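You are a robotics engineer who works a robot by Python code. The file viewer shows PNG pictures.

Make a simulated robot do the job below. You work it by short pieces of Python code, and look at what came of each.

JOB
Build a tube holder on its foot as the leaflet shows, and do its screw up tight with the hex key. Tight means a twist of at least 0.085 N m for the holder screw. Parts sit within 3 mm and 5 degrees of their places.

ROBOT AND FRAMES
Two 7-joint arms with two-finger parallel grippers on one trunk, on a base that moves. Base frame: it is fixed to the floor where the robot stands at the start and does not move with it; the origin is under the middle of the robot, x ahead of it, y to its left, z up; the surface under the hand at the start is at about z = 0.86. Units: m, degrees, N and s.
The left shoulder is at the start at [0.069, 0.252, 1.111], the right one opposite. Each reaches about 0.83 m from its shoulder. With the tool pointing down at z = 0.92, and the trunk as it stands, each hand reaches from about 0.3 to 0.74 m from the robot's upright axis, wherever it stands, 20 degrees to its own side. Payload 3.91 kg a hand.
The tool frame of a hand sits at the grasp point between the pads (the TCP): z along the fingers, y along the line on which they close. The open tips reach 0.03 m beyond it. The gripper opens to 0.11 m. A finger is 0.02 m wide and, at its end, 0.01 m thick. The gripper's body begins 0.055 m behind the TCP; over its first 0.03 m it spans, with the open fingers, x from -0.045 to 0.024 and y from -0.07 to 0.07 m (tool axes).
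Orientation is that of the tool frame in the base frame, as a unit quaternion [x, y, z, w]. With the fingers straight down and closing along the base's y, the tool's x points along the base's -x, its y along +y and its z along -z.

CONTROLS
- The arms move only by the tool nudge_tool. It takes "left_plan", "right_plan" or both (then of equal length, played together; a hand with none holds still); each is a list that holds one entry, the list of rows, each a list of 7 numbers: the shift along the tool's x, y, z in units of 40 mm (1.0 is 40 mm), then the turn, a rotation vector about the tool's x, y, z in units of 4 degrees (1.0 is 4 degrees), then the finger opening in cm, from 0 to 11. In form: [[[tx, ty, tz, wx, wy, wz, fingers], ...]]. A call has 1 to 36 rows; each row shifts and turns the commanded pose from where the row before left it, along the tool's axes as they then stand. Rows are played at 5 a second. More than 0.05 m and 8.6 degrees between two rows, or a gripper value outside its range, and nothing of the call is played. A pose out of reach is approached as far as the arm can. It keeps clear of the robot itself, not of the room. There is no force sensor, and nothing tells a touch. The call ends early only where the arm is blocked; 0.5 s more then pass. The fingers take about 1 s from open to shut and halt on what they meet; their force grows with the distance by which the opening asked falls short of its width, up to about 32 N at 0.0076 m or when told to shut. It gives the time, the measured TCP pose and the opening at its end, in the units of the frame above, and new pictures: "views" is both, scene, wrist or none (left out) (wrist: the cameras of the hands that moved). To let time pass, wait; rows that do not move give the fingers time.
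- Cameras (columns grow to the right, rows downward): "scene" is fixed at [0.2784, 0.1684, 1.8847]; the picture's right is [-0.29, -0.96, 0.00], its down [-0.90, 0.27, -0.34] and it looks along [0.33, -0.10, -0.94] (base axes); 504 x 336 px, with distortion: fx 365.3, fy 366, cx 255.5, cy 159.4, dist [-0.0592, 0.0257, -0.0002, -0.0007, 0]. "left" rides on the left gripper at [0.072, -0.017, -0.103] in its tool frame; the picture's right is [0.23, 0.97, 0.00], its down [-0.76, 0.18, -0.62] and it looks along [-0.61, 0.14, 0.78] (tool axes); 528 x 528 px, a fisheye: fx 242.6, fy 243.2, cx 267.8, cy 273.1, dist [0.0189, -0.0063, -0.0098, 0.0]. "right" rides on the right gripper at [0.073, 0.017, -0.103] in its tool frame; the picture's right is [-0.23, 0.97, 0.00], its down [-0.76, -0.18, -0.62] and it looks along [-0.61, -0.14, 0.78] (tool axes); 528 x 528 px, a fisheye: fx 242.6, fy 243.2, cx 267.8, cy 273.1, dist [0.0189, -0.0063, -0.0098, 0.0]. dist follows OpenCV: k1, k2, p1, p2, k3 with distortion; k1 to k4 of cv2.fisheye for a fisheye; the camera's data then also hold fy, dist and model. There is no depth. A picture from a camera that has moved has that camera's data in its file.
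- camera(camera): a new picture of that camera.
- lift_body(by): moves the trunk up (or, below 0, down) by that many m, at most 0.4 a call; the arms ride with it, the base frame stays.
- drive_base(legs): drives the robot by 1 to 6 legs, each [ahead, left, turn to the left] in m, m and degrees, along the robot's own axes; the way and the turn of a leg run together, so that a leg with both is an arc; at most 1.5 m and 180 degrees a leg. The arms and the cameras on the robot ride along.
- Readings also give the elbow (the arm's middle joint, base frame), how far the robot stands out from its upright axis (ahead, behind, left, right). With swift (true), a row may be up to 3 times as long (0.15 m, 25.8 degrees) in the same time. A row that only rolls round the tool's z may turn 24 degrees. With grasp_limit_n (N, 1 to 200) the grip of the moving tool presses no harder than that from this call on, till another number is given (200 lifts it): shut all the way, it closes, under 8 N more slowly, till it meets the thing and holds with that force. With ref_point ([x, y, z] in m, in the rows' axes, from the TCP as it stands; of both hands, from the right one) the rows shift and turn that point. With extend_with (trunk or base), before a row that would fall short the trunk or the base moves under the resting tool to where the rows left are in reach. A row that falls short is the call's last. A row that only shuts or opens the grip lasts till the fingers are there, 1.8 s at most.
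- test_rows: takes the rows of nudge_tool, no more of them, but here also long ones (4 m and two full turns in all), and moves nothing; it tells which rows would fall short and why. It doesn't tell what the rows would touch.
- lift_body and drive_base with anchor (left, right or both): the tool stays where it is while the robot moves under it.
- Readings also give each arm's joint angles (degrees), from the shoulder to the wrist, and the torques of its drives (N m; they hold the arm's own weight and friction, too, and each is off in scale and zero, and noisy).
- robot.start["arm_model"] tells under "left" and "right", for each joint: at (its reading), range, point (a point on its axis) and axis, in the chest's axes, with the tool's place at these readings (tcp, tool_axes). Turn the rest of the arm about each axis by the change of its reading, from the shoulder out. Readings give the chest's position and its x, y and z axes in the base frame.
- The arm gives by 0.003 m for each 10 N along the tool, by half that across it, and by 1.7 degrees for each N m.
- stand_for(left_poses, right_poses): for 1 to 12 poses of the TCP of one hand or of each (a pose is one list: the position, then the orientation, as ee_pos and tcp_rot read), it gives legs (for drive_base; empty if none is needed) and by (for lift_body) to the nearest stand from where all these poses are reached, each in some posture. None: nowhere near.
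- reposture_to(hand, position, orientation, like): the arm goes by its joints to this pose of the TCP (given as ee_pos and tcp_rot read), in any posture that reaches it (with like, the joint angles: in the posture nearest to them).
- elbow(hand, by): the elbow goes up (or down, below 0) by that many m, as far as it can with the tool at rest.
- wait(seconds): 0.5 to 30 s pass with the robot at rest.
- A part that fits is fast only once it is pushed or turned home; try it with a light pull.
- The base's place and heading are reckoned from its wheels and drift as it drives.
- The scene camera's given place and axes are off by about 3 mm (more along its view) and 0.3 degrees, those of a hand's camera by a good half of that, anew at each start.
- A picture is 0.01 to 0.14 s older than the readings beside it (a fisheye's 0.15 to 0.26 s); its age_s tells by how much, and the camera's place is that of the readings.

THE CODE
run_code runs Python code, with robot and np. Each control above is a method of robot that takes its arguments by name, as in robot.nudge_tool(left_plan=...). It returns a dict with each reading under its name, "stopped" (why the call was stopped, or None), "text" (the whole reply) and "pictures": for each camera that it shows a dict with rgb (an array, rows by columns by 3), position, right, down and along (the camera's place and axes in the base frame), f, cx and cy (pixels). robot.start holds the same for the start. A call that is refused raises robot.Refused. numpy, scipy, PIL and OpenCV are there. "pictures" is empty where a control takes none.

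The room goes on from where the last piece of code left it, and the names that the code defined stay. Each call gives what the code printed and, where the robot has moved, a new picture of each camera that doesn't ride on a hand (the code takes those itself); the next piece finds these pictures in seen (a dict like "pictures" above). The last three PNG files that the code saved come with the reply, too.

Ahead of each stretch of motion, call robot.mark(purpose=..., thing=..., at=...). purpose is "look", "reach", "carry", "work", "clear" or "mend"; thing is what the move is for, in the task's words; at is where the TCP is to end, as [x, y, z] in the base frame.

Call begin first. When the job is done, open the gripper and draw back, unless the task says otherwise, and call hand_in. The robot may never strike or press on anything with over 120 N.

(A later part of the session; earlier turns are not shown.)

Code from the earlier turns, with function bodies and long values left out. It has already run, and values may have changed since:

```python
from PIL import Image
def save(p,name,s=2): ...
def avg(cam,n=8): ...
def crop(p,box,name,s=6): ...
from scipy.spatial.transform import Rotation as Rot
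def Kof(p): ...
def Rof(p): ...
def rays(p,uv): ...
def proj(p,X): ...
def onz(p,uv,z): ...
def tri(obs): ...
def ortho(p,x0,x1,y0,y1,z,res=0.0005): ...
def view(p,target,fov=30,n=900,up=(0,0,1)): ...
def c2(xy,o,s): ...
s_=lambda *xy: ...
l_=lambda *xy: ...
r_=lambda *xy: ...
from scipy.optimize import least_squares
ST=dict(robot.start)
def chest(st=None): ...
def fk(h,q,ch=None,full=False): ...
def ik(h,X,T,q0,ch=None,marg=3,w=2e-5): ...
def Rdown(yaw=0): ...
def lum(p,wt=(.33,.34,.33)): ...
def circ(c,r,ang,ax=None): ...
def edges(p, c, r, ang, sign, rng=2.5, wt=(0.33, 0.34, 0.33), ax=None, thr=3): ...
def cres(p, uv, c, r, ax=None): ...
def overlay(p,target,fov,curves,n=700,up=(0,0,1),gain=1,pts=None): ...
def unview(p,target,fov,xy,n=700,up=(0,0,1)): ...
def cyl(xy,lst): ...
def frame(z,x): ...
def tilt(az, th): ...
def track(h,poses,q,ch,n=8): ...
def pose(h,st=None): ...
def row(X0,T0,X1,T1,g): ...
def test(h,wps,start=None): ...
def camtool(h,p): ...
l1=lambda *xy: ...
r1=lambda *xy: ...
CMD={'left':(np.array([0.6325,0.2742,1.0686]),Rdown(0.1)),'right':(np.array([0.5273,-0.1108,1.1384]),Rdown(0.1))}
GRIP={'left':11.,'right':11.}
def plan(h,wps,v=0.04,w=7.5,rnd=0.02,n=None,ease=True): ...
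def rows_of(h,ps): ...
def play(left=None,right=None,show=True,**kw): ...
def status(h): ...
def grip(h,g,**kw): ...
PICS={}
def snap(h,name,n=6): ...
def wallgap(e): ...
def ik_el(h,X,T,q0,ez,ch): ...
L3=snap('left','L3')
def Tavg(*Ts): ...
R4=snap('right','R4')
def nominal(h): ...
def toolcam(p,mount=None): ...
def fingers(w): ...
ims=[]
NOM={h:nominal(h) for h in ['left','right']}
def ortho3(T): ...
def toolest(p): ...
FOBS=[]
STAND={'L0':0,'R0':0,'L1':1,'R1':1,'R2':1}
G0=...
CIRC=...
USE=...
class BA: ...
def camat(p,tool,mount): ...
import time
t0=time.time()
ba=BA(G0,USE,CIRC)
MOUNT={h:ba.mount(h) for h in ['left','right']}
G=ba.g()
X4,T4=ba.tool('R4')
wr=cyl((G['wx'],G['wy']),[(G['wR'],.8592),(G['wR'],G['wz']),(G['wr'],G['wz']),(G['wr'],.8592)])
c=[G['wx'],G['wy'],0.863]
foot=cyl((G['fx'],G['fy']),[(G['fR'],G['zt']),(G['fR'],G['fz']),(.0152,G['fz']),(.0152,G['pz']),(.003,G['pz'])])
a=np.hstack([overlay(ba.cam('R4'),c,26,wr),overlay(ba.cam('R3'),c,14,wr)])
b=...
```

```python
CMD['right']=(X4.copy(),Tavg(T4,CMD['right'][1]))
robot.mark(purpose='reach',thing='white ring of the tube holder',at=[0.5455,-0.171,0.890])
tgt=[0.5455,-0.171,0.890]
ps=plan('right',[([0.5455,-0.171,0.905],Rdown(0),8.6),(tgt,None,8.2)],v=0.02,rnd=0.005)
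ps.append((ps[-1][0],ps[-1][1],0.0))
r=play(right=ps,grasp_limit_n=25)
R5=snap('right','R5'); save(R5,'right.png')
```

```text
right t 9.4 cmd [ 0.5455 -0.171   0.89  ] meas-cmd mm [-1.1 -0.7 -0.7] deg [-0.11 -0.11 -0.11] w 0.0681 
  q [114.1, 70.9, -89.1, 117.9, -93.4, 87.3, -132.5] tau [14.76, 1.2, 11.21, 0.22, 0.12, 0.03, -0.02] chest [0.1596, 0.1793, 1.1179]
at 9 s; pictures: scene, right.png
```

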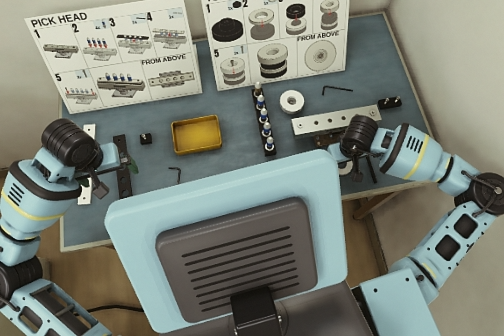

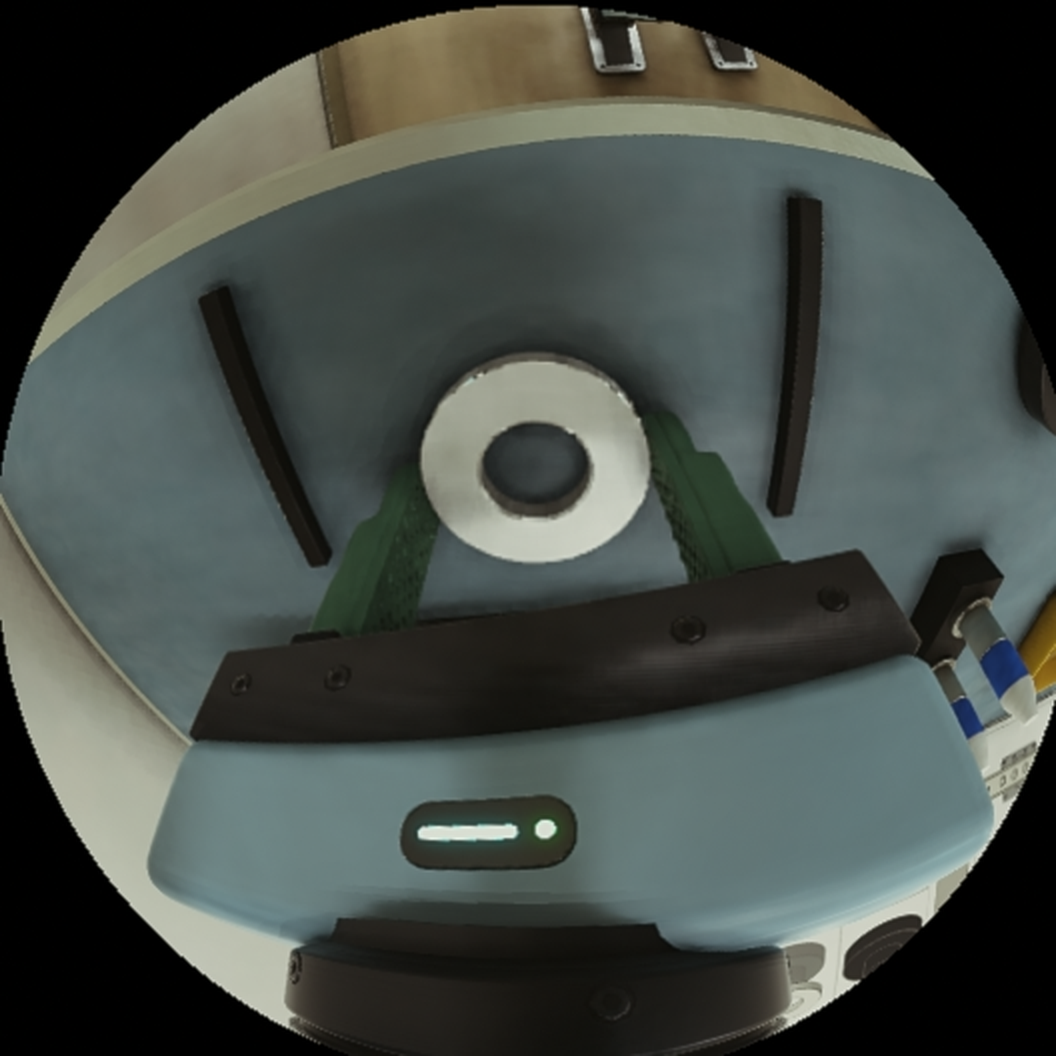

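```python
I3=(np.zeros(3),np.eye(3))
def tcam(p): return camat(p,I3,MOUNT[p['hand']])
def wcam(p,tool=None): return camat(p,tool or toolest(p),MOUNT[p['hand']])
def fitc(p,c,r,sign,ang=np.arange(0,360,5.),free='xyr',rngs=(4,2,1.5),ax=None,wt=(.33,.34,.33),thr=3):
    v=np.r_[c,r].astype(float); idx=['xyzr'.index(k) for k in free]
    for rg in rngs:
        uv=edges(p,v[:3],v[3],ang,sign,rg,wt=wt,ax=ax,thr=thr)
        def f(x):
            w=v.copy(); w[idx]=x/1000; return cres(p,uv,w[:3],w[3],ax)
        s=least_squares(f,v[idx]*1000,loss='soft_l1',f_scale=0.3); v[idx]=s.x/1000
    return v,len(uv),round(float(np.median(np.abs(s.fun))),2),uv
q=tcam(R5)
print(fitc(q,[0,0,0.026],0.0345,-1,free='xyz')[:3]); print(fitc(q,[0,0,0.026],0.0345,-1,free='xyr')[:3]); print(fitc(q,[0,0,0.026],0.0165,1,free='xyr')[:3])
robot.mark(purpose='carry',thing='white ring onto the foot',at=[0.526,0.057,0.905])
fx,fy=G['fx'],G['fy']
r=play(right=plan('right',[([0.5455,-0.168,0.935],None,None),([0.535,-0.06,0.958],None,None),([fx,fy-0.005,0.95],None,None),([fx,fy,0.931],None,None)],v=0.035))
R6=snap('right','R6'); L6=snap('left','L6'); save(R6,'right.png')
```

```text
(array([ 0.0007, -0.0002,  0.0232,  0.0345]), 72, 0.2)
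(array([-0.0009, -0.0005,  0.026 ,  0.0353]), 72, 0.2)
(array([-0.0005, -0.0004,  0.026 ,  0.0168]), 67, 0.13)
right t 12.3 cmd [0.5259 0.0567 0.931 ] meas-cmd mm [ 1.4 -0.4  3.2] deg [-0.11 -0.11 -0.11] w 0.0676 
  q [122.2, 36.6, -89.5, 120.0, -87.1, 90.8, -96.2] tau [18.53, 0.38, 10.92, -0.53, 0.19, -0.08, -0.17] chest [0.1588, 0.1787, 1.1137]
at 12 s; pictures: scene, right.png
```

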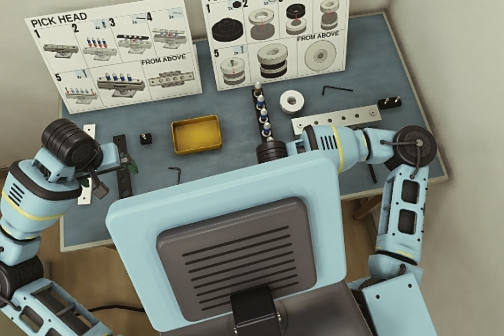

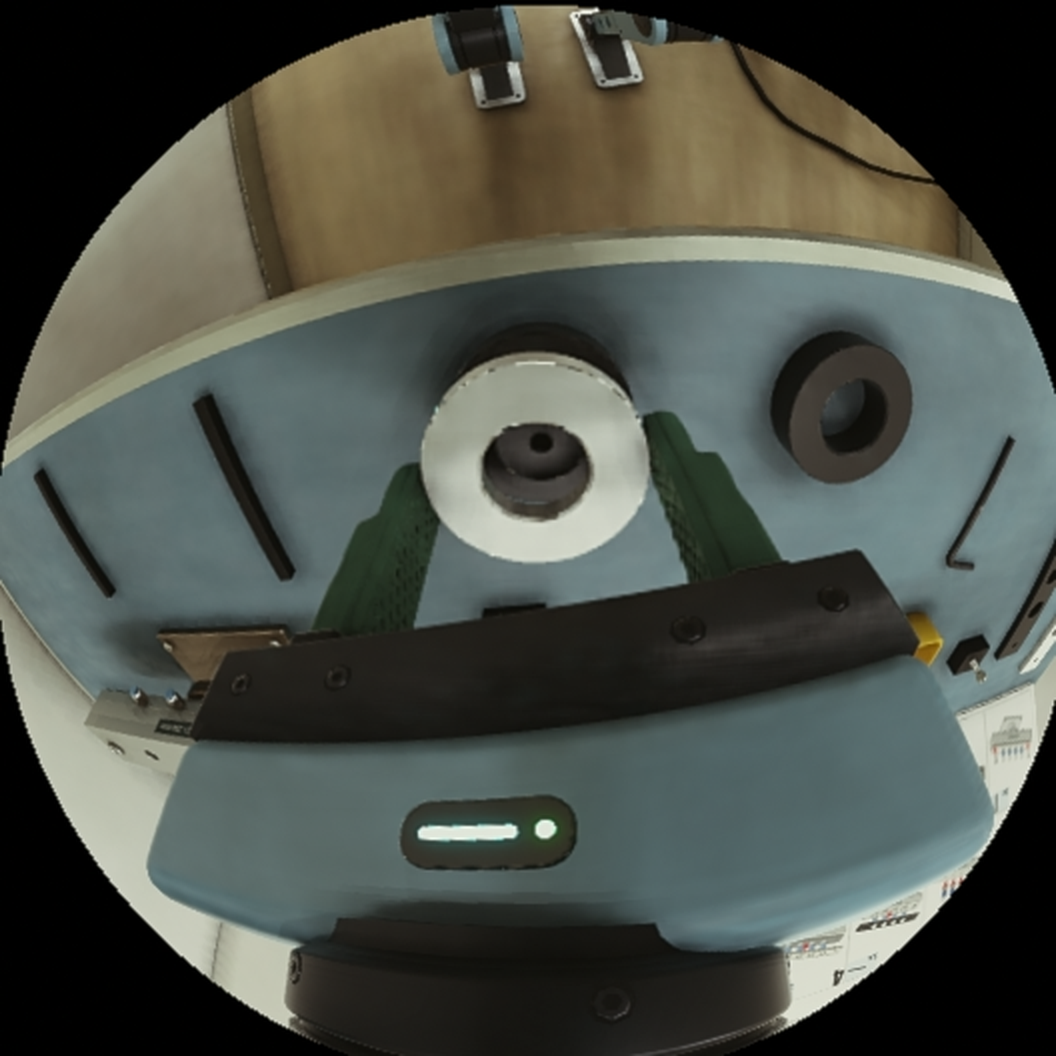

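```python
def ests(p):
    h=p['hand']; t,R=NOM[h]; Tc=Rof(p)@R.T; Xf,Tf=fk(h,p['st'][h+'_joint angles'],chest(p['st']))
    print('cmd',p['cmd'][0],'ee',p['meas'][0],'fk',Xf,'cam',p['position']-p['meas'][1]@t)
for k in ['R4','R5','R6']: ests(PICS[k])
X6,T6=toolest(R6); w=wcam(R6)
for z in (0.888,0.8897,0.892): print('hole',fitc(w,[fx,fy,z],0.003,1,ang=np.arange(0,360,15.),rngs=(3,2,2))[:3])
print('bottom',fitc(w,[fx,fy,G['zt']],0.034,1,ang=np.arange(125,236,4.),free='xy')[:3])
print('black ring',fitc(w,[G['bx'],G['by'],G['bz']],G['bR'],1,ang=np.arange(-10,140,4.),free='xy')[:3],G['bx'],G['by'])
q=tcam(R6); ro=fitc(q,[0,0,0.023],0.0345,-1,free='xyz'); ri=fitc(q,ro[0][:3],0.0165,1,free='xyr'); print(ro[:3],ri[:3]); print('ring world',X6+T6@ro[0][:3])
c=X6+T6@ro[0][:3]
foot=cyl((fx,fy),[(G['fR'],G['zt']),(.0152,G['pz']),(.003,G['pz'])]); ring=cyl(c[:2],[(.0345,c[2]),(.0164,c[2]),(.0164,c[2]-.008),(.0345,c[2]-.008)])
Image.fromarray(np.hstack([overlay(w,[fx,fy,.895],36,foot+ring,850,gain=1.6),overlay(wcam(L6),[fx,fy,.895],16,foot+ring,850,gain=1.6)])).save('a.png')
```

```text
cmd [ 0.541 -0.17   0.925] ee [ 0.54   -0.1681  0.9243] fk [ 0.5409 -0.168   0.925 ] cam [ 0.5408 -0.1684  0.9248]
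cmd [ 0.5455 -0.171   0.89  ] ee [ 0.5444 -0.1717  0.8893] fk [ 0.5468 -0.1713  0.8904] cam [ 0.5449 -0.1701  0.8904]
cmd [0.5259 0.0567 0.931 ] ee [0.5273 0.0563 0.9342] fk [0.5266 0.0558 0.9331] cam [0.5277 0.0569 0.933 ]
hole (array([0.5278, 0.0577, 0.888 , 0.0039]), 24, 0.1)
hole (array([0.527 , 0.0579, 0.8897, 0.0038]), 24, 0.1)
hole (array([0.5258, 0.0582, 0.892 , 0.0038]), 24, 0.09)
bottom (array([0.5267, 0.0581, 0.8592, 0.034 ]), 22, 0.11)
black ring (array([0.5453, 0.1838, 0.8756, 0.0317]), 38, 0.1) 0.544313308846792 0.18172262201669173
(array([ 0.0003, -0.0003,  0.0235,  0.0345]), 67, 0.26) (array([ 0.0008, -0.    ,  0.0235,  0.0164]), 65, 0.22)
ring world [0.5269 0.056  0.9099]
at 12 s; pictures: a.png
```

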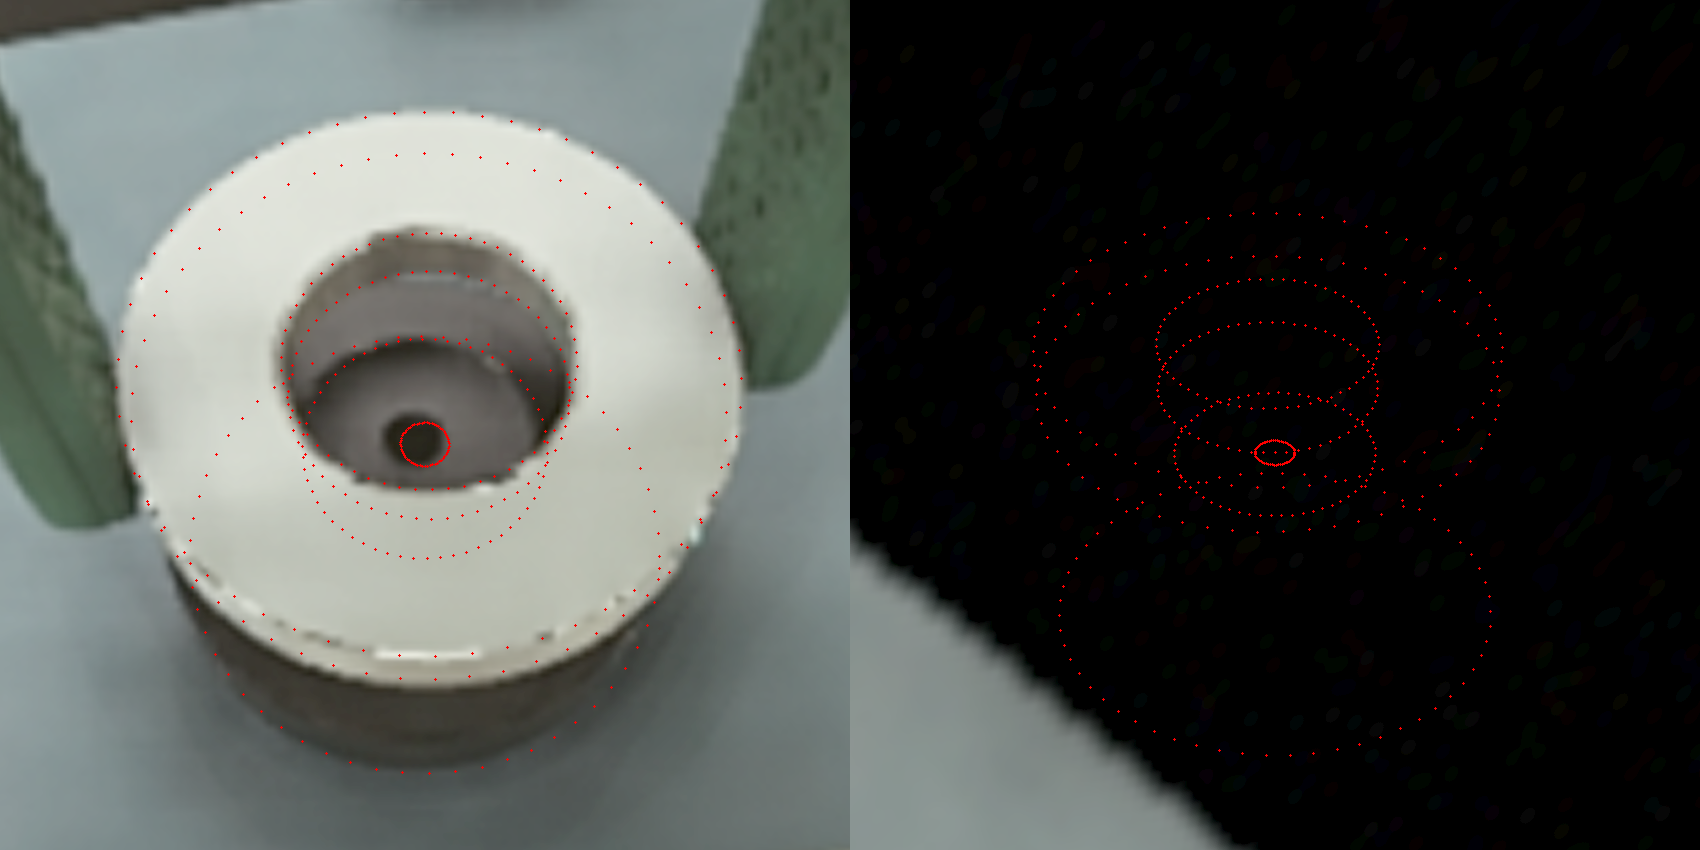

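```python
def rel(h,d,g=None,v=0.01,**kw): return plan(h,[(CMD[h][0]+np.array(d),None,g)],v=v,**kw)
c0=CMD['right'][0]
r=play(right=plan('right',[(c0+[0.0005,0.0018,-0.003],None,None),(c0+[0.0008,0.0018,-0.011],None,None)],v=0.008,rnd=0.001))
R7=snap('right','R7'); ests(R7)
X7,T7=toolest(R7); w=wcam(R7)
print('hole',fitc(w,[fx,fy,0.8897],0.003,1,ang=np.arange(0,360,15.),rngs=(3,2,2))[:3]); q=tcam(R7); ro=fitc(q,[0,0,0.023],0.0345,-1,free='xyz'); c=X7+T7@ro[0][:3]; print(c)
Image.fromarray(overlay(w,[fx,fy,.895],36,[],850,gain=1.6)).save('a.png')
```

```text
right t 13.4 cmd [0.5267 0.0585 0.92  ] meas-cmd mm [ 0.9 -0.8  2.6] deg [-0.11 -0.11 -0.11] w 0.0676 
  q [121.0, 36.4, -90.3, 119.9, -88.7, 90.0, -96.1] tau [18.46, -0.13, 10.6, -0.95, -0.02, -0.08, -0.06] chest [0.1588, 0.1788, 1.1137]
cmd [0.5267 0.0585 0.92  ] ee [0.5276 0.0577 0.9226] fk [0.5271 0.0568 0.9215] cam [0.5279 0.0589 0.9209]
hole (array([0.5256, 0.0583, 0.8897, 0.0038]), 24, 0.09)
[0.527  0.0575 0.8983]
at 13 s; pictures: scene, a.png
```

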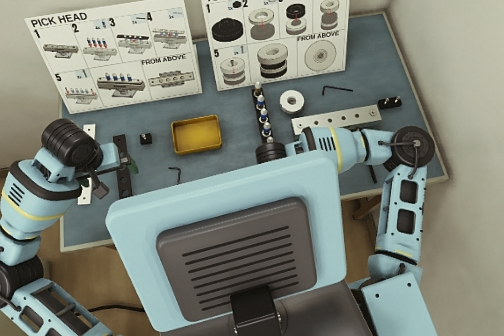

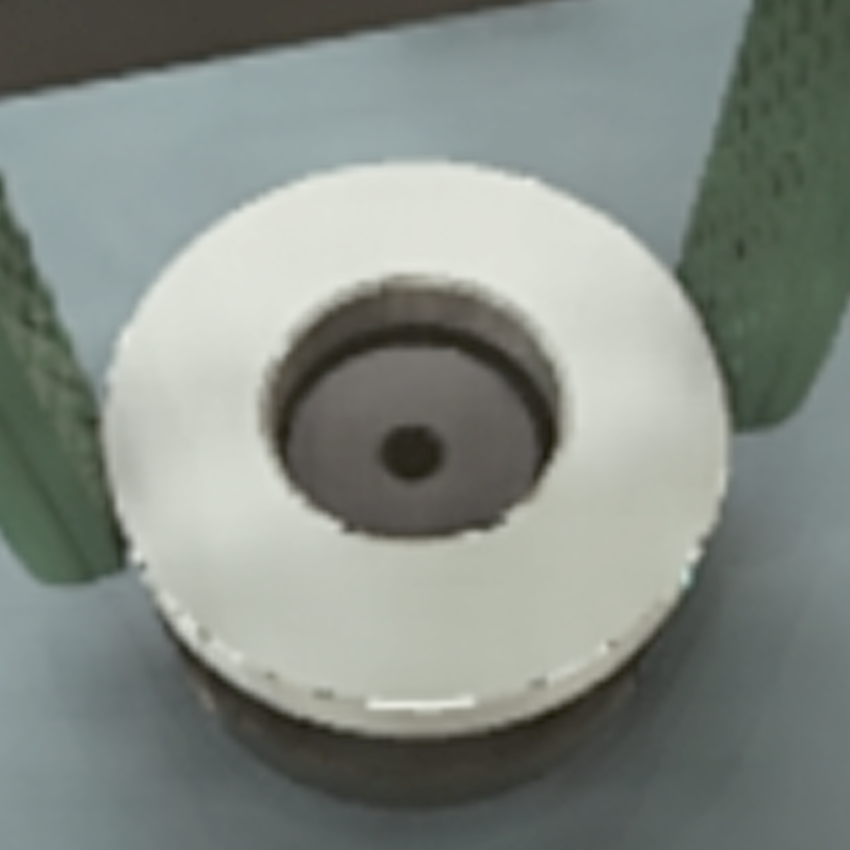

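```python
c0=CMD['right'][0]
r=play(right=plan('right',[(c0+[-0.0006,0.0005,-0.002],None,None),(c0+[-0.0006,0.0005,-0.0185],None,None)],v=0.007,rnd=0.001))
R8=snap('right','R8'); ests(R8)
X8,T8=toolest(R8); w=wcam(R8)
print('hole',fitc(w,[fx,fy,0.8897],0.003,1,ang=np.arange(0,360,15.),rngs=(3,2,2))[:3]); q=tcam(R8); ro=fitc(q,[0,0,0.023],0.0345,-1,free='xyz'); c=X8+T8@ro[0][:3]; print(ro[:3],c)
Image.fromarray(overlay(w,[fx,fy,.88],36,[],850,gain=1.6)).save('a.png')
```

```text
right t 14.6 cmd [0.5261 0.059  0.9015] meas-cmd mm [-1.1 -0.7  6.6] deg [-0.11 -0.11 -0.11] w 0.0676 
  q [119.5, 36.2, -91.2, 120.0, -90.7, 89.1, -95.9] tau [13.17, 0.1, 6.16, -0.55, -0.23, -0.44, -0.02] chest [0.1575, 0.1789, 1.1137]
cmd [0.5261 0.059  0.9015] ee [0.525  0.0583 0.9081] fk [0.5252 0.058  0.9076] cam [0.5274 0.0586 0.9069]
hole (array([0.5258, 0.0579, 0.8897, 0.0038]), 24, 0.09)
(array([ 0.0006, -0.0002,  0.0232,  0.0345]), 68, 0.21) [0.5252 0.0581 0.8843]
at 15 s; pictures: scene, a.png
```

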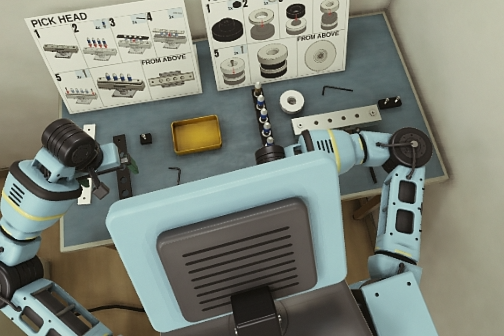

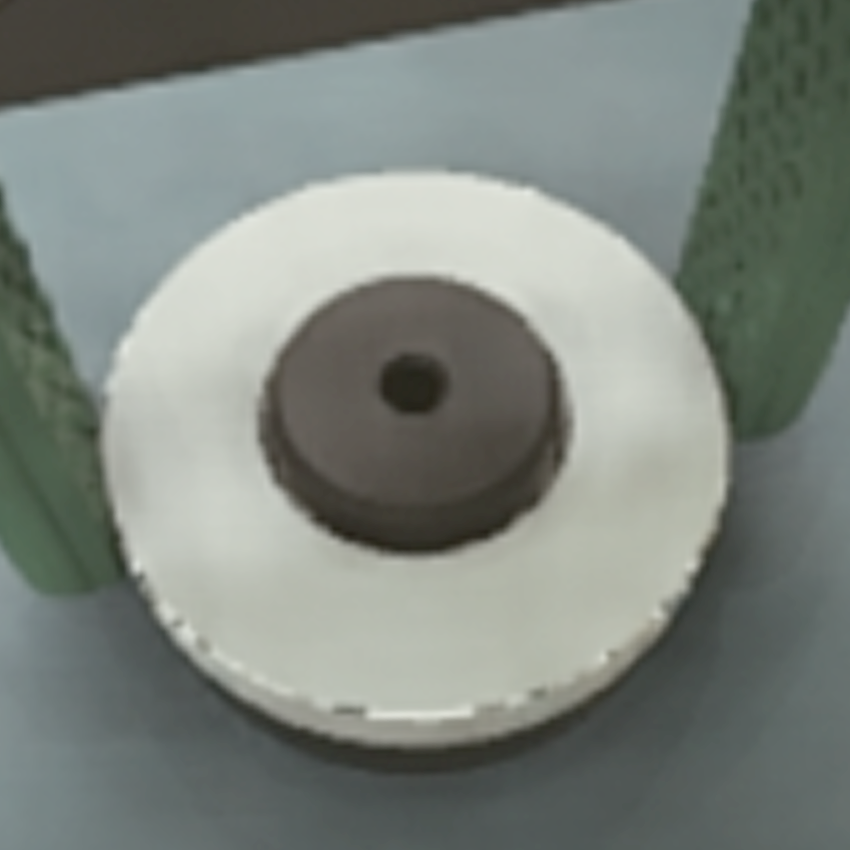

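```python
cR1,cL1,cR3,cR2,cL3=[ba.cam(k) for k in ['R1','L1','R3','R2','L3']]
u=lambda *xy:c2(xy,(0,0),2)
print('cap',tri([(cL1,u(92,454)),(cR1,u(612,566))]))
print('head boss',tri([(cL1,u(41,369)),(cR1,u(622,502)),(cR2,u(698,572))]))
print('tube tip',tri([(cL1,u(110,350)),(cR2,u(843,529)),(cR3,u(590,589))]))
print('head corners',onz(cR1,[u(648,526),u(648,469),u(380,553)],0.935))
print('screw',tri([(cL1,u(607,564)),(cL3,u(398,539)),(cR1,u(980,502))]))
print('tubes base',onz(cL1,[u(168,322),u(167,380),u(170,432),u(173,482),u(180,526)],0.875))
```

```text
cap (array([ 0.7705, -0.0923,  0.8887]), [np.float64(0.9), np.float64(0.9)])
head boss (array([ 0.6659, -0.077 ,  0.9391]), [np.float64(0.1), np.float64(0.3), np.float64(0.4)])
tube tip (array([0.6503, 0.0165, 0.943 ]), [np.float64(0.4), np.float64(0.5), np.float64(0.8)])
head corners [[ 0.6954 -0.0591  0.935 ]
 [ 0.6436 -0.0542  0.935 ]
 [ 0.6728 -0.2796  0.935 ]]
screw (array([0.7819, 0.3662, 0.8919]), [np.float64(0.1), np.float64(0.1), np.float64(0.1)])
tubes base [[ 0.6534  0.0123  0.875 ]
 [ 0.6996  0.0068  0.875 ]
 [ 0.7449  0.0028  0.875 ]
 [ 0.794  -0.0044  0.875 ]
 [ 0.8425 -0.0083  0.875 ]]
at 15 s; pictures: none, as the robot has not moved
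```

```python
robot.mark(purpose='clear',thing='white ring on the foot',at=[0.53,0.05,0.98])
c0,T0=CMD['right']
ps=[(c0+[0,0,0.0035],T0,0.0),(c0+[0,0,0.0035],T0,8.4)]
CMD0=CMD['right']; CMD['right']=(ps[-1][0],T0); GRIP['right']=8.4
ps+=plan('right',[(c0+[0,0,0.04],None,9),([0.535,0.04,0.985],None,9.4)],v=0.04); CMD['right']=CMD0
play(right=ps)
R9=snap('right','R9')
robot.mark(purpose='reach',thing='black ring of the tube holder',at=[0.5443,0.182,0.892])
pr=plan('right',[([0.58,0.0,1.01],None,None),([0.765,-0.092,1.015],Rdown(-7),9.6)],v=0.04)
pl=plan('left',[([0.55,0.20,0.98],Rdown(0),8.4),([0.5443,0.182,0.925],None,8.2)],v=0.035)
r=play(right=pr,left=pl); print(ST['right_elbow'],wallgap(ST['right_elbow']))
L10=snap('left','L10'); R10=snap('right','R10'); save(L10,'left.png'); save(R10,'right.png'); ests(L10); ests(R10)
```

```text
right t 16.5 cmd [0.535 0.04  0.985] meas-cmd mm [ 0.6 -2.   2.2] deg [ 0.   -0.23 -0.11] w 0.0939 
  q [127.5, 39.1, -85.4, 118.1, -80.2, 95.5, -99.9] tau [18.55, 0.07, 11.15, -2.19, 0.05, 0.07, -0.06] chest [0.1588, 0.1786, 1.1117]
left t 19.1 cmd [0.5443 0.182  0.925 ] meas-cmd mm [-1.7  1.2 -1.1] deg [0.11 0.23 0.34] w 0.0822 
  q [118.0, 14.7, -89.7, 102.8, 89.7, -90.4, 88.0] tau [12.75, 0.66, 11.47, -0.57, 0.12, 0.12, -0.11] chest [0.1569, 0.1781, 1.1255]
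right t 19.1 cmd [ 0.765 -0.092  1.015] meas-cmd mm [ 2.8 -1.8  0.7] deg [ 0.    0.   -0.11] w 0.0956 
  q [125.7, 28.0, -86.7, 53.4, -88.7, 99.2, -146.7] tau [25.36, 0.8, 9.74, -0.5, 0.1, 0.02, -0.06] chest [0.1569, 0.1781, 1.1255]
[0.4799, -0.2023, 1.154] 0.2358483
cmd [0.5443 0.182  0.925 ] ee [0.5426 0.1832 0.9239] fk [0.5436 0.1818 0.9241] cam [0.5429 0.1825 0.9241]
cmd [ 0.765 -0.092  1.015] ee [ 0.7678 -0.0938  1.0157] fk [ 0.7669 -0.0958  1.0151] cam [ 0.767  -0.0945  1.0168]
at 19 s; pictures: scene, left.png, right.png
```

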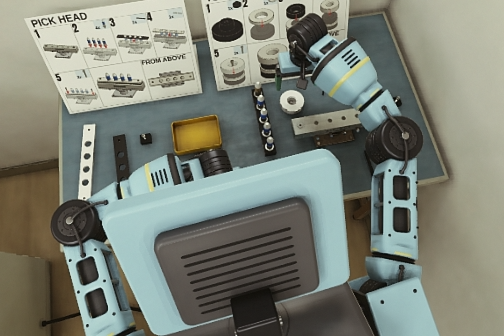

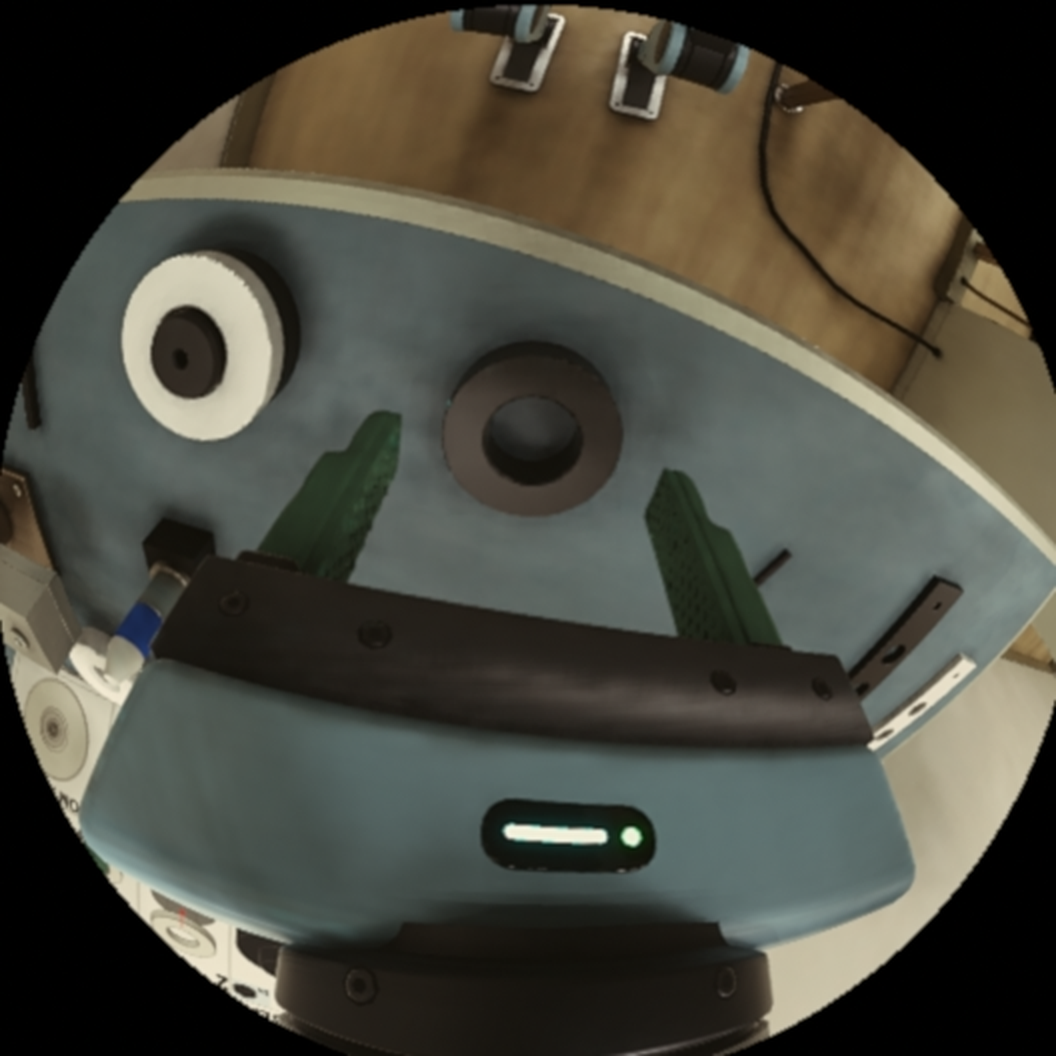

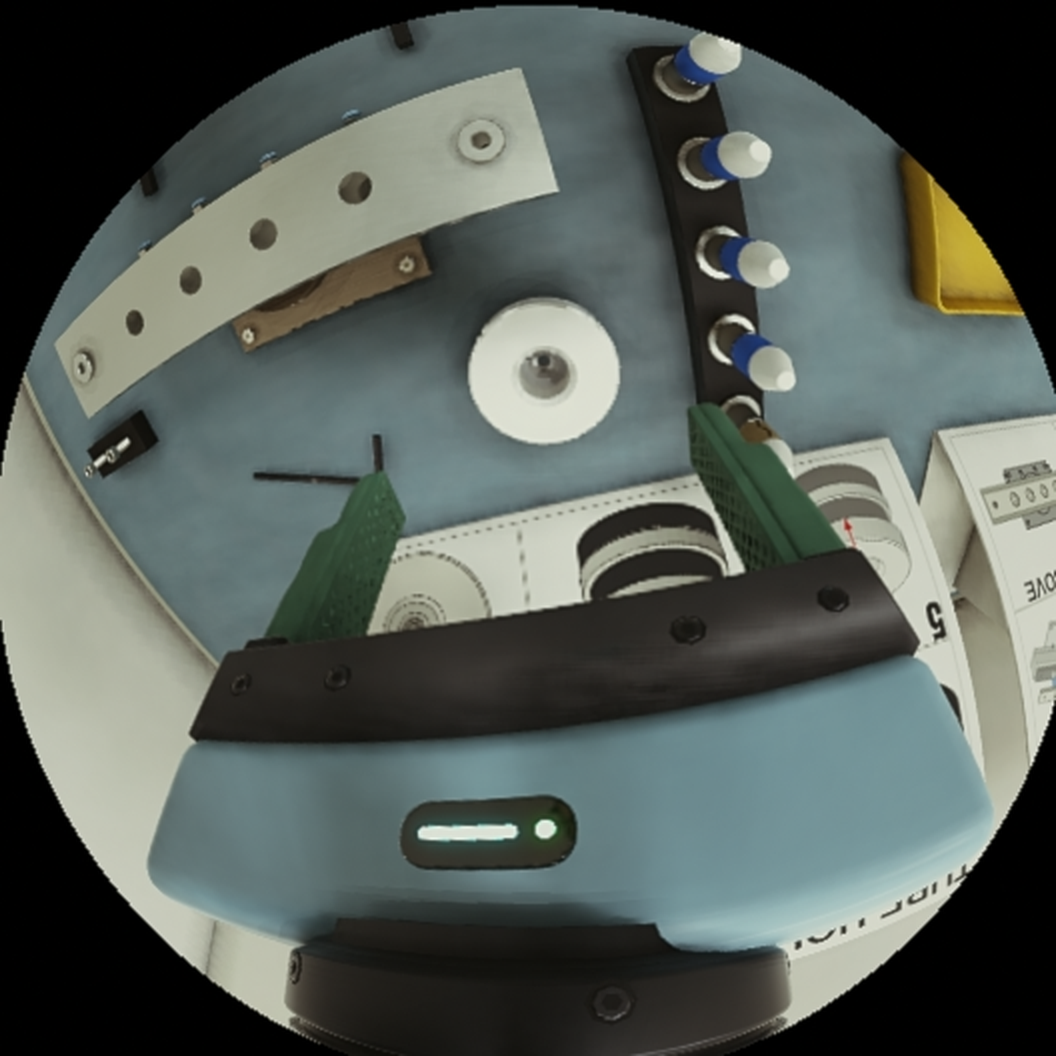

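```python
w=wcam(L10); X10,T10=toolest(L10)
print('bt',fitc(w,[G['bx'],G['by'],0.8756],0.0317,1,ang=np.arange(-80,81,4.),free='xy')[:3])
print('bb',fitc(w,[G['bx'],G['by'],0.859],0.0317,1,ang=np.arange(110,251,4.),free='xy')[:3])
print('hole',fitc(w,[fx,fy,0.8897],0.003,1,ang=np.arange(0,360,15.),rngs=(3,2,2))[:3])
print('white',fitc(w,[fx,fy,0.8843],0.0345,-1,free='xyr')[:3])
wr_=wcam(R10)
cp_=fitc(wr_,[0.7705,-0.0923,0.8887],0.038,-1,free='xyr'); print('cap',cp_[:3])
a=overlay(w,[G['bx'],G['by'],0.87],28,cyl((G['bx'],G['by']),[(.0317,.859),(.0317,.8756),(.0163,.8756),(.0163,.859)]),gain=1.8)
b=overlay(wr_,[0.7705,-0.0923,0.885],22,[])
c=overlay(wr_,[0.90,-0.06,0.89],60,[]); d=overlay(wr_,[0.72,-0.375,0.89],16,[])
Image.fromarray(np.vstack([np.hstack([a,b]),np.hstack([c,d])])).save('a.png')
```

```text
bt (array([0.5428, 0.1828, 0.8756, 0.0317]), 41, 0.11)
bb (array([0.5436, 0.1831, 0.859 , 0.0317]), 35, 0.17)
hole (array([0.5261, 0.0583, 0.8897, 0.0036]), 24, 0.11)
white (array([0.5255, 0.0583, 0.8843, 0.0344]), 72, 0.1)
cap (array([ 0.7719, -0.0922,  0.8887,  0.0372]), 65, 0.14)
at 19 s; pictures: a.png
```

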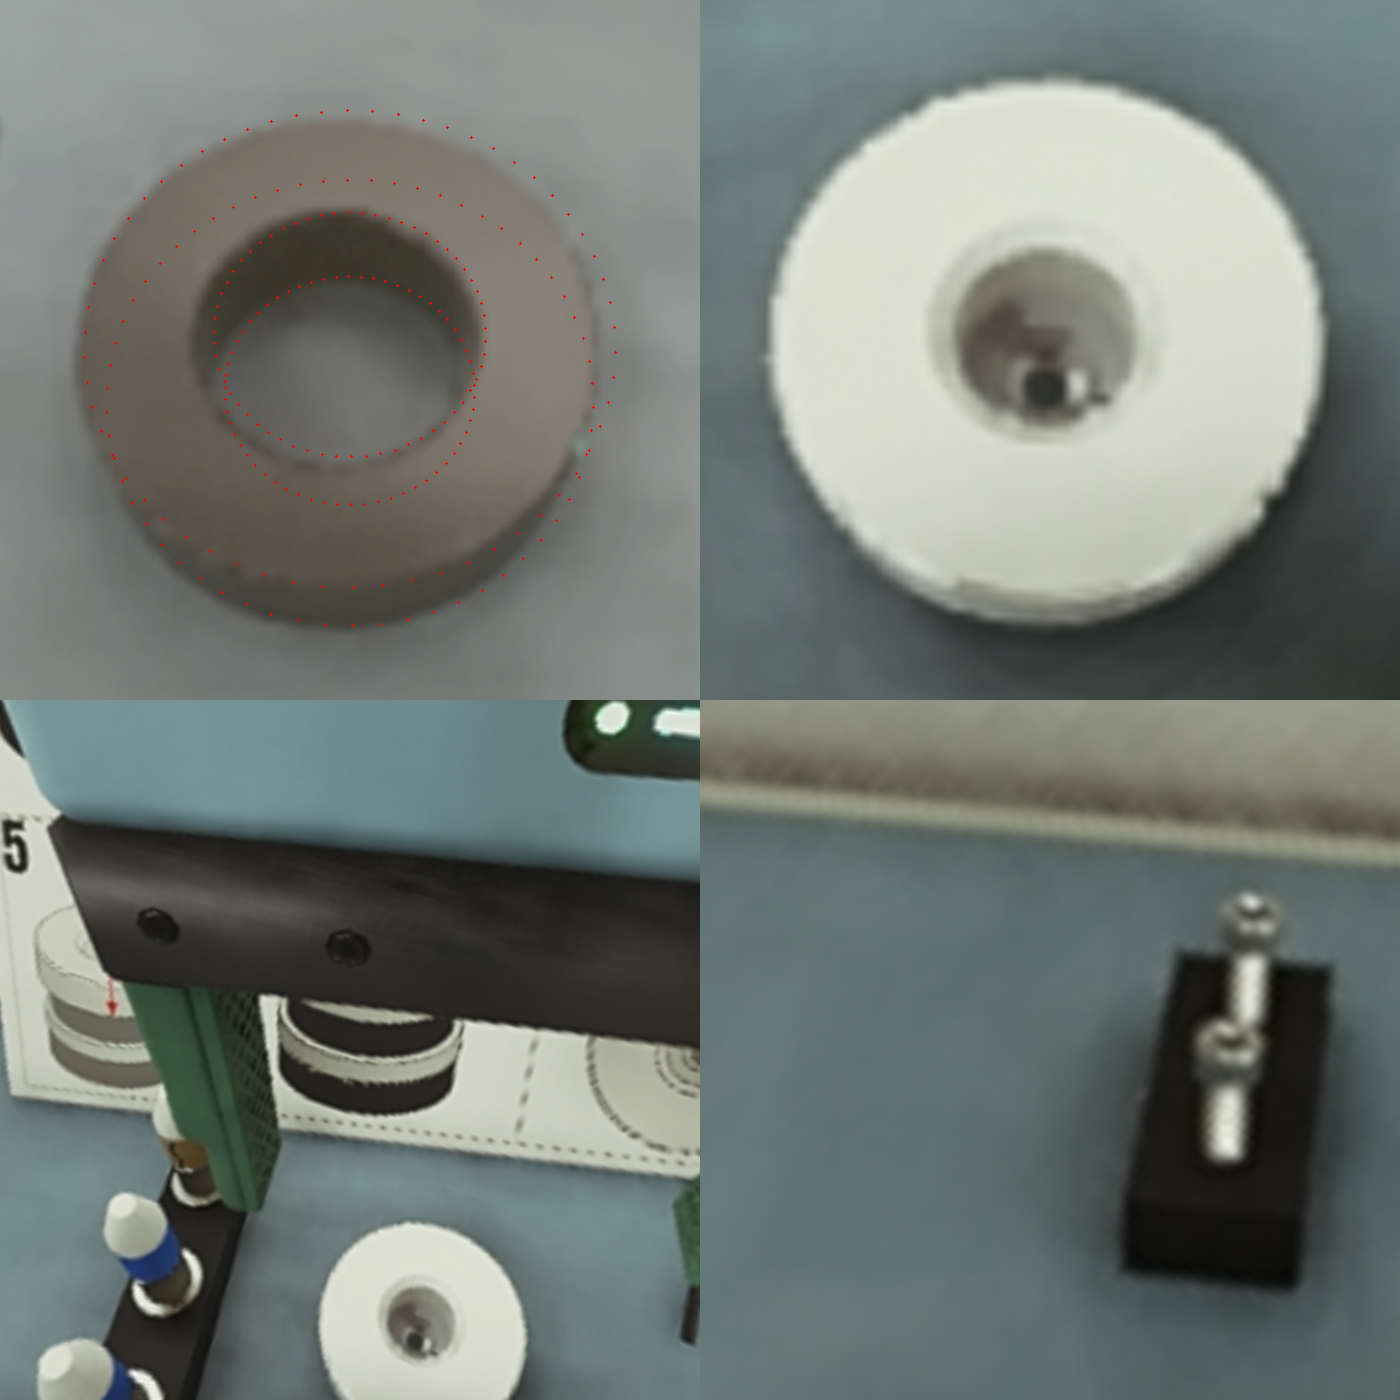

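```python
CMD['left']=(X10.copy(),Tavg(T10,toolest(L3)[1]@np.eye(3)) if False else T10.copy())
print(np.degrees(Rot.from_matrix(T10@Rdown(0).T).as_rotvec()))
robot.mark(purpose='reach',thing='black ring of the tube holder',at=[0.5432,0.183,0.893])
ps=plan('left',[([0.5432,0.183,0.893],Rdown(0),7.6)],v=0.02); ps.append((ps[-1][0],ps[-1][1],0.0))
play(left=ps,grasp_limit_n=25)
L11=snap('left','L11'); q=tcam(L11)
bt=fitc(q,[0,0,0.0175],0.0317,0,ang=np.r_[np.arange(115,246,4.)],free='xy'); bb=fitc(q,[0,0,0.034],0.0317,1,ang=np.arange(-55,56,4.),free='xy'); print(bt[:3],bb[:3])
if ST['left_gripper_width']>0.055:
    robot.mark(purpose='carry',thing='black ring onto the foot',at=[0.5258,0.0583,0.918])
    play(left=plan('left',[([0.5425,0.178,0.93],None,None),([0.533,0.11,0.945],None,None),([0.5258,0.060,0.943],None,None),([0.5258,0.0583,0.931],None,None)],v=0.03,rnd=0.012))
    L12=snap('left','L12'); save(L12,'left.png'); ests(L12)
```

```text
[0.1192 0.2294 0.2354]
left t 21.1 cmd [0.5432 0.183  0.893 ] meas-cmd mm [1.5 0.5 1.4] deg [ 0.11 -0.   -0.23] w 0.0615 
  q [115.1, 14.8, -91.7, 102.6, 86.2, -88.2, 87.2] tau [12.64, -0.45, 11.49, -0.52, 0.18, 0.01, -0.2] chest [0.1568, 0.1781, 1.1255]
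(array([ 0.0018, -0.0003,  0.0175,  0.0317]), 33, 0.1) (array([ 0.0009, -0.0001,  0.034 ,  0.0317]), 27, 0.13)
left t 23.1 cmd [0.5258 0.0583 0.931 ] meas-cmd mm [ 0.1 -0.2  2.5] deg [ 0.11 -0.   -0.23] w 0.0615 
  q [118.2, -6.3, -88.5, 85.0, 89.5, -91.5, 90.7] tau [12.66, -0.26, 11.0, -0.66, 0.07, 0.17, -0.12] chest [0.1569, 0.1782, 1.1256]
cmd [0.5258 0.0583 0.931 ] ee [0.5259 0.0581 0.9335] fk [0.5258 0.058  0.9327] cam [0.5249 0.0594 0.9332]
at 23 s; pictures: scene, left.png
```

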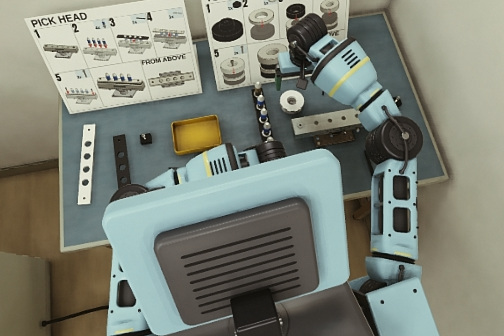

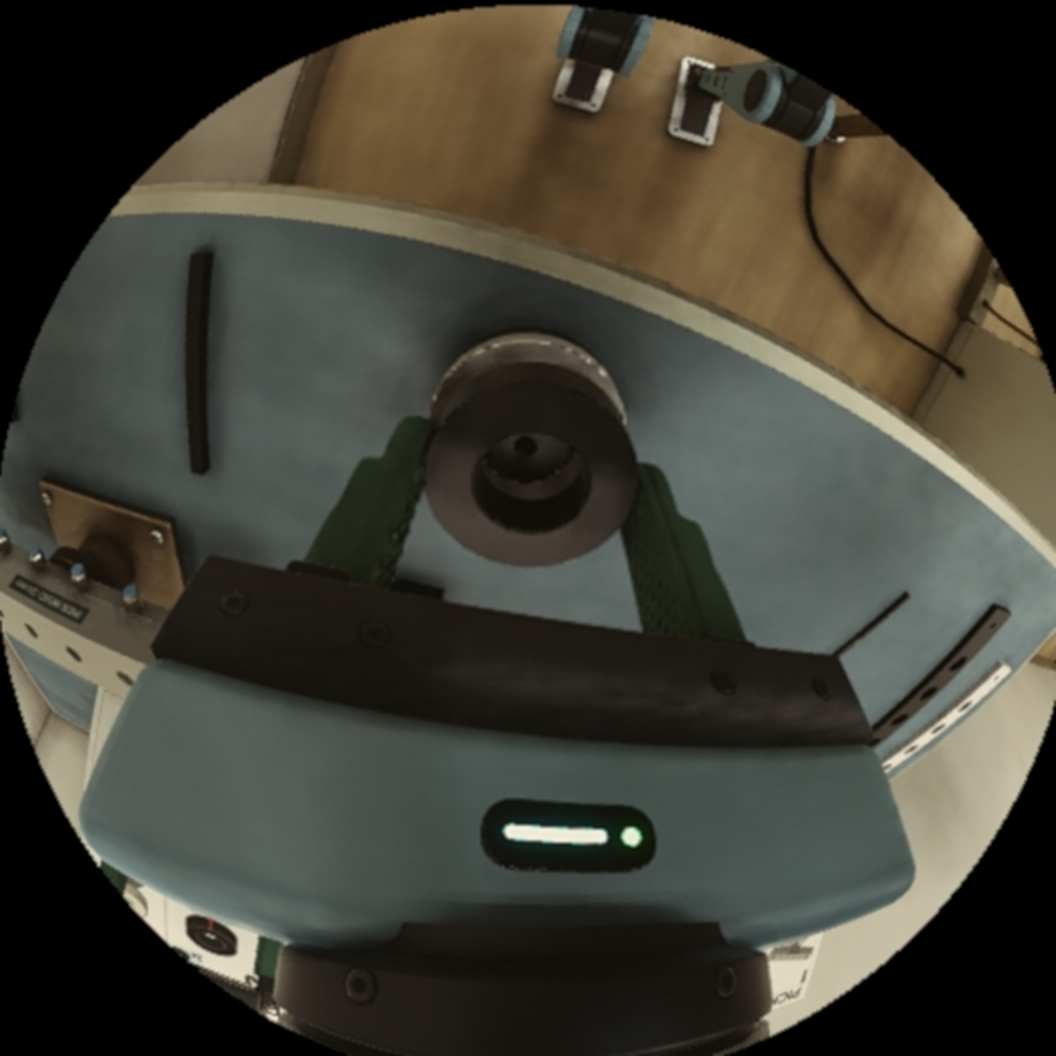

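```python
def gam(p,g=2.0): q=dict(p); q['rgb']=(255*(p['rgb']/255.)**(1/g)); return q
L12=snap('left','L12',16)
X12,T12=toolest(L12); w=wcam(L12); q=tcam(L12)
print('hole',fitc(gam(w),[0.5258,0.0583,0.8897],0.0036,1,ang=np.arange(0,360,15.),rngs=(3,2,2),thr=1)[:3])
for z in (0.0175,0.019,0.0205):
    bt=fitc(tcam(L11),[0.001,0,z],0.0314,0,ang=np.arange(115,246,4.),free='xy'); bi=fitc(gam(tcam(L11)),[0.001,0,z],0.0175,1,ang=np.arange(70,291,5.),free='xyr',thr=1); print(bt[:3],bi[:3])
print('side',fitc(tcam(L11),[0.001,0,0.019],0.0314,0,ang=np.arange(105,256,3.),free='xyz')[:3])
print(X12)
cc=np.array([0.0008,-0.0003,0.019]); c=X12+T12@cc
ring=cyl(c[:2],[(.0314,c[2]),(.0172,c[2]),(.0165,c[2]-.0165),(.0314,c[2]-.0165)])
Image.fromarray(np.hstack([overlay(w,[fx,fy,.9],36,ring,850,gain=2.2),overlay(wcam(L11),[0.5432,0.183,.865],36,[],850,gain=2.2)])).save('a.png')
```

```text
hole (array([0.5254, 0.0567, 0.8897, 0.0035]), 24, 0.18)
(array([ 0.0014, -0.0003,  0.0175,  0.0314]), 33, 0.12) (array([0.0012, 0.0001, 0.0175, 0.0173]), 42, 0.1)
(array([ 0.0001, -0.0001,  0.019 ,  0.0314]), 33, 0.11) (array([0.0003, 0.0003, 0.019 , 0.0175]), 42, 0.09)
(array([-0.0013,  0.0002,  0.0205,  0.0314]), 33, 0.18) (array([-0.0006,  0.0005,  0.0205,  0.0178]), 42, 0.11)
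side (array([ 0.0022, -0.0004,  0.0167,  0.0314]), 46, 0.1)
[0.5256 0.0584 0.9331]
at 23 s; pictures: a.png
```

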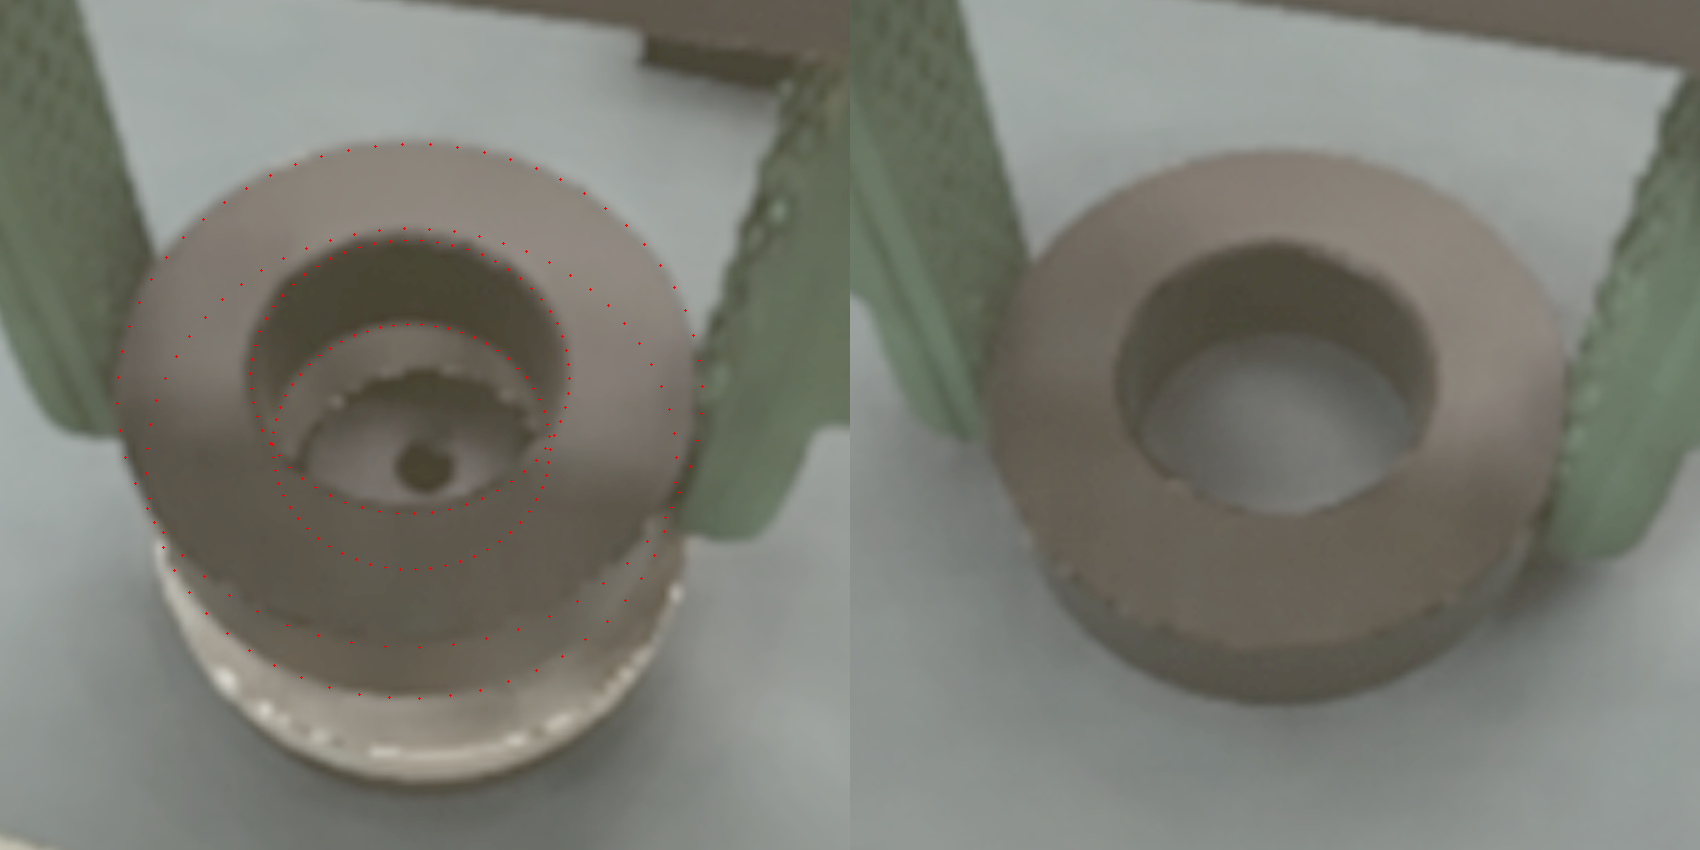

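```python
c0=CMD['left'][0]
r=play(left=plan('left',[(c0+[0.0002,-0.0018,-0.003],None,None),(c0+[0.0002,-0.0018,-0.0155],None,None)],v=0.005,rnd=0.001))
L13=snap('left','L13',12); ests(L13)
X13,T13=toolest(L13); w=wcam(L13)
print('hole',fitc(gam(w),[0.5258,0.0583,0.8897],0.0036,1,ang=np.arange(0,360,15.),rngs=(3,2,2),thr=1)[:3],X13)
Image.fromarray(np.hstack([overlay(w,[fx,fy,.89],36,[],850,gain=2.2)])).save('a.png')
```

```text
left t 24.3 cmd [0.526  0.0565 0.9155] meas-cmd mm [0.8 1.1 6.7] deg [ 0.11 -0.   -0.23] w 0.0615 
  q [117.9, -6.6, -90.2, 84.3, 89.3, -89.8, 90.2] tau [9.83, -0.3, 7.13, -0.16, 0.06, 0.19, -0.19] chest [0.1566, 0.1803, 1.1261]
cmd [0.526  0.0565 0.9155] ee [0.5268 0.0576 0.9222] fk [0.5276 0.0584 0.9218] cam [0.5271 0.0587 0.9225]
hole (array([0.5266, 0.0585, 0.8897, 0.0037]), 24, 0.1) [0.5272 0.0581 0.9222]
at 24 s; pictures: scene, a.png
```

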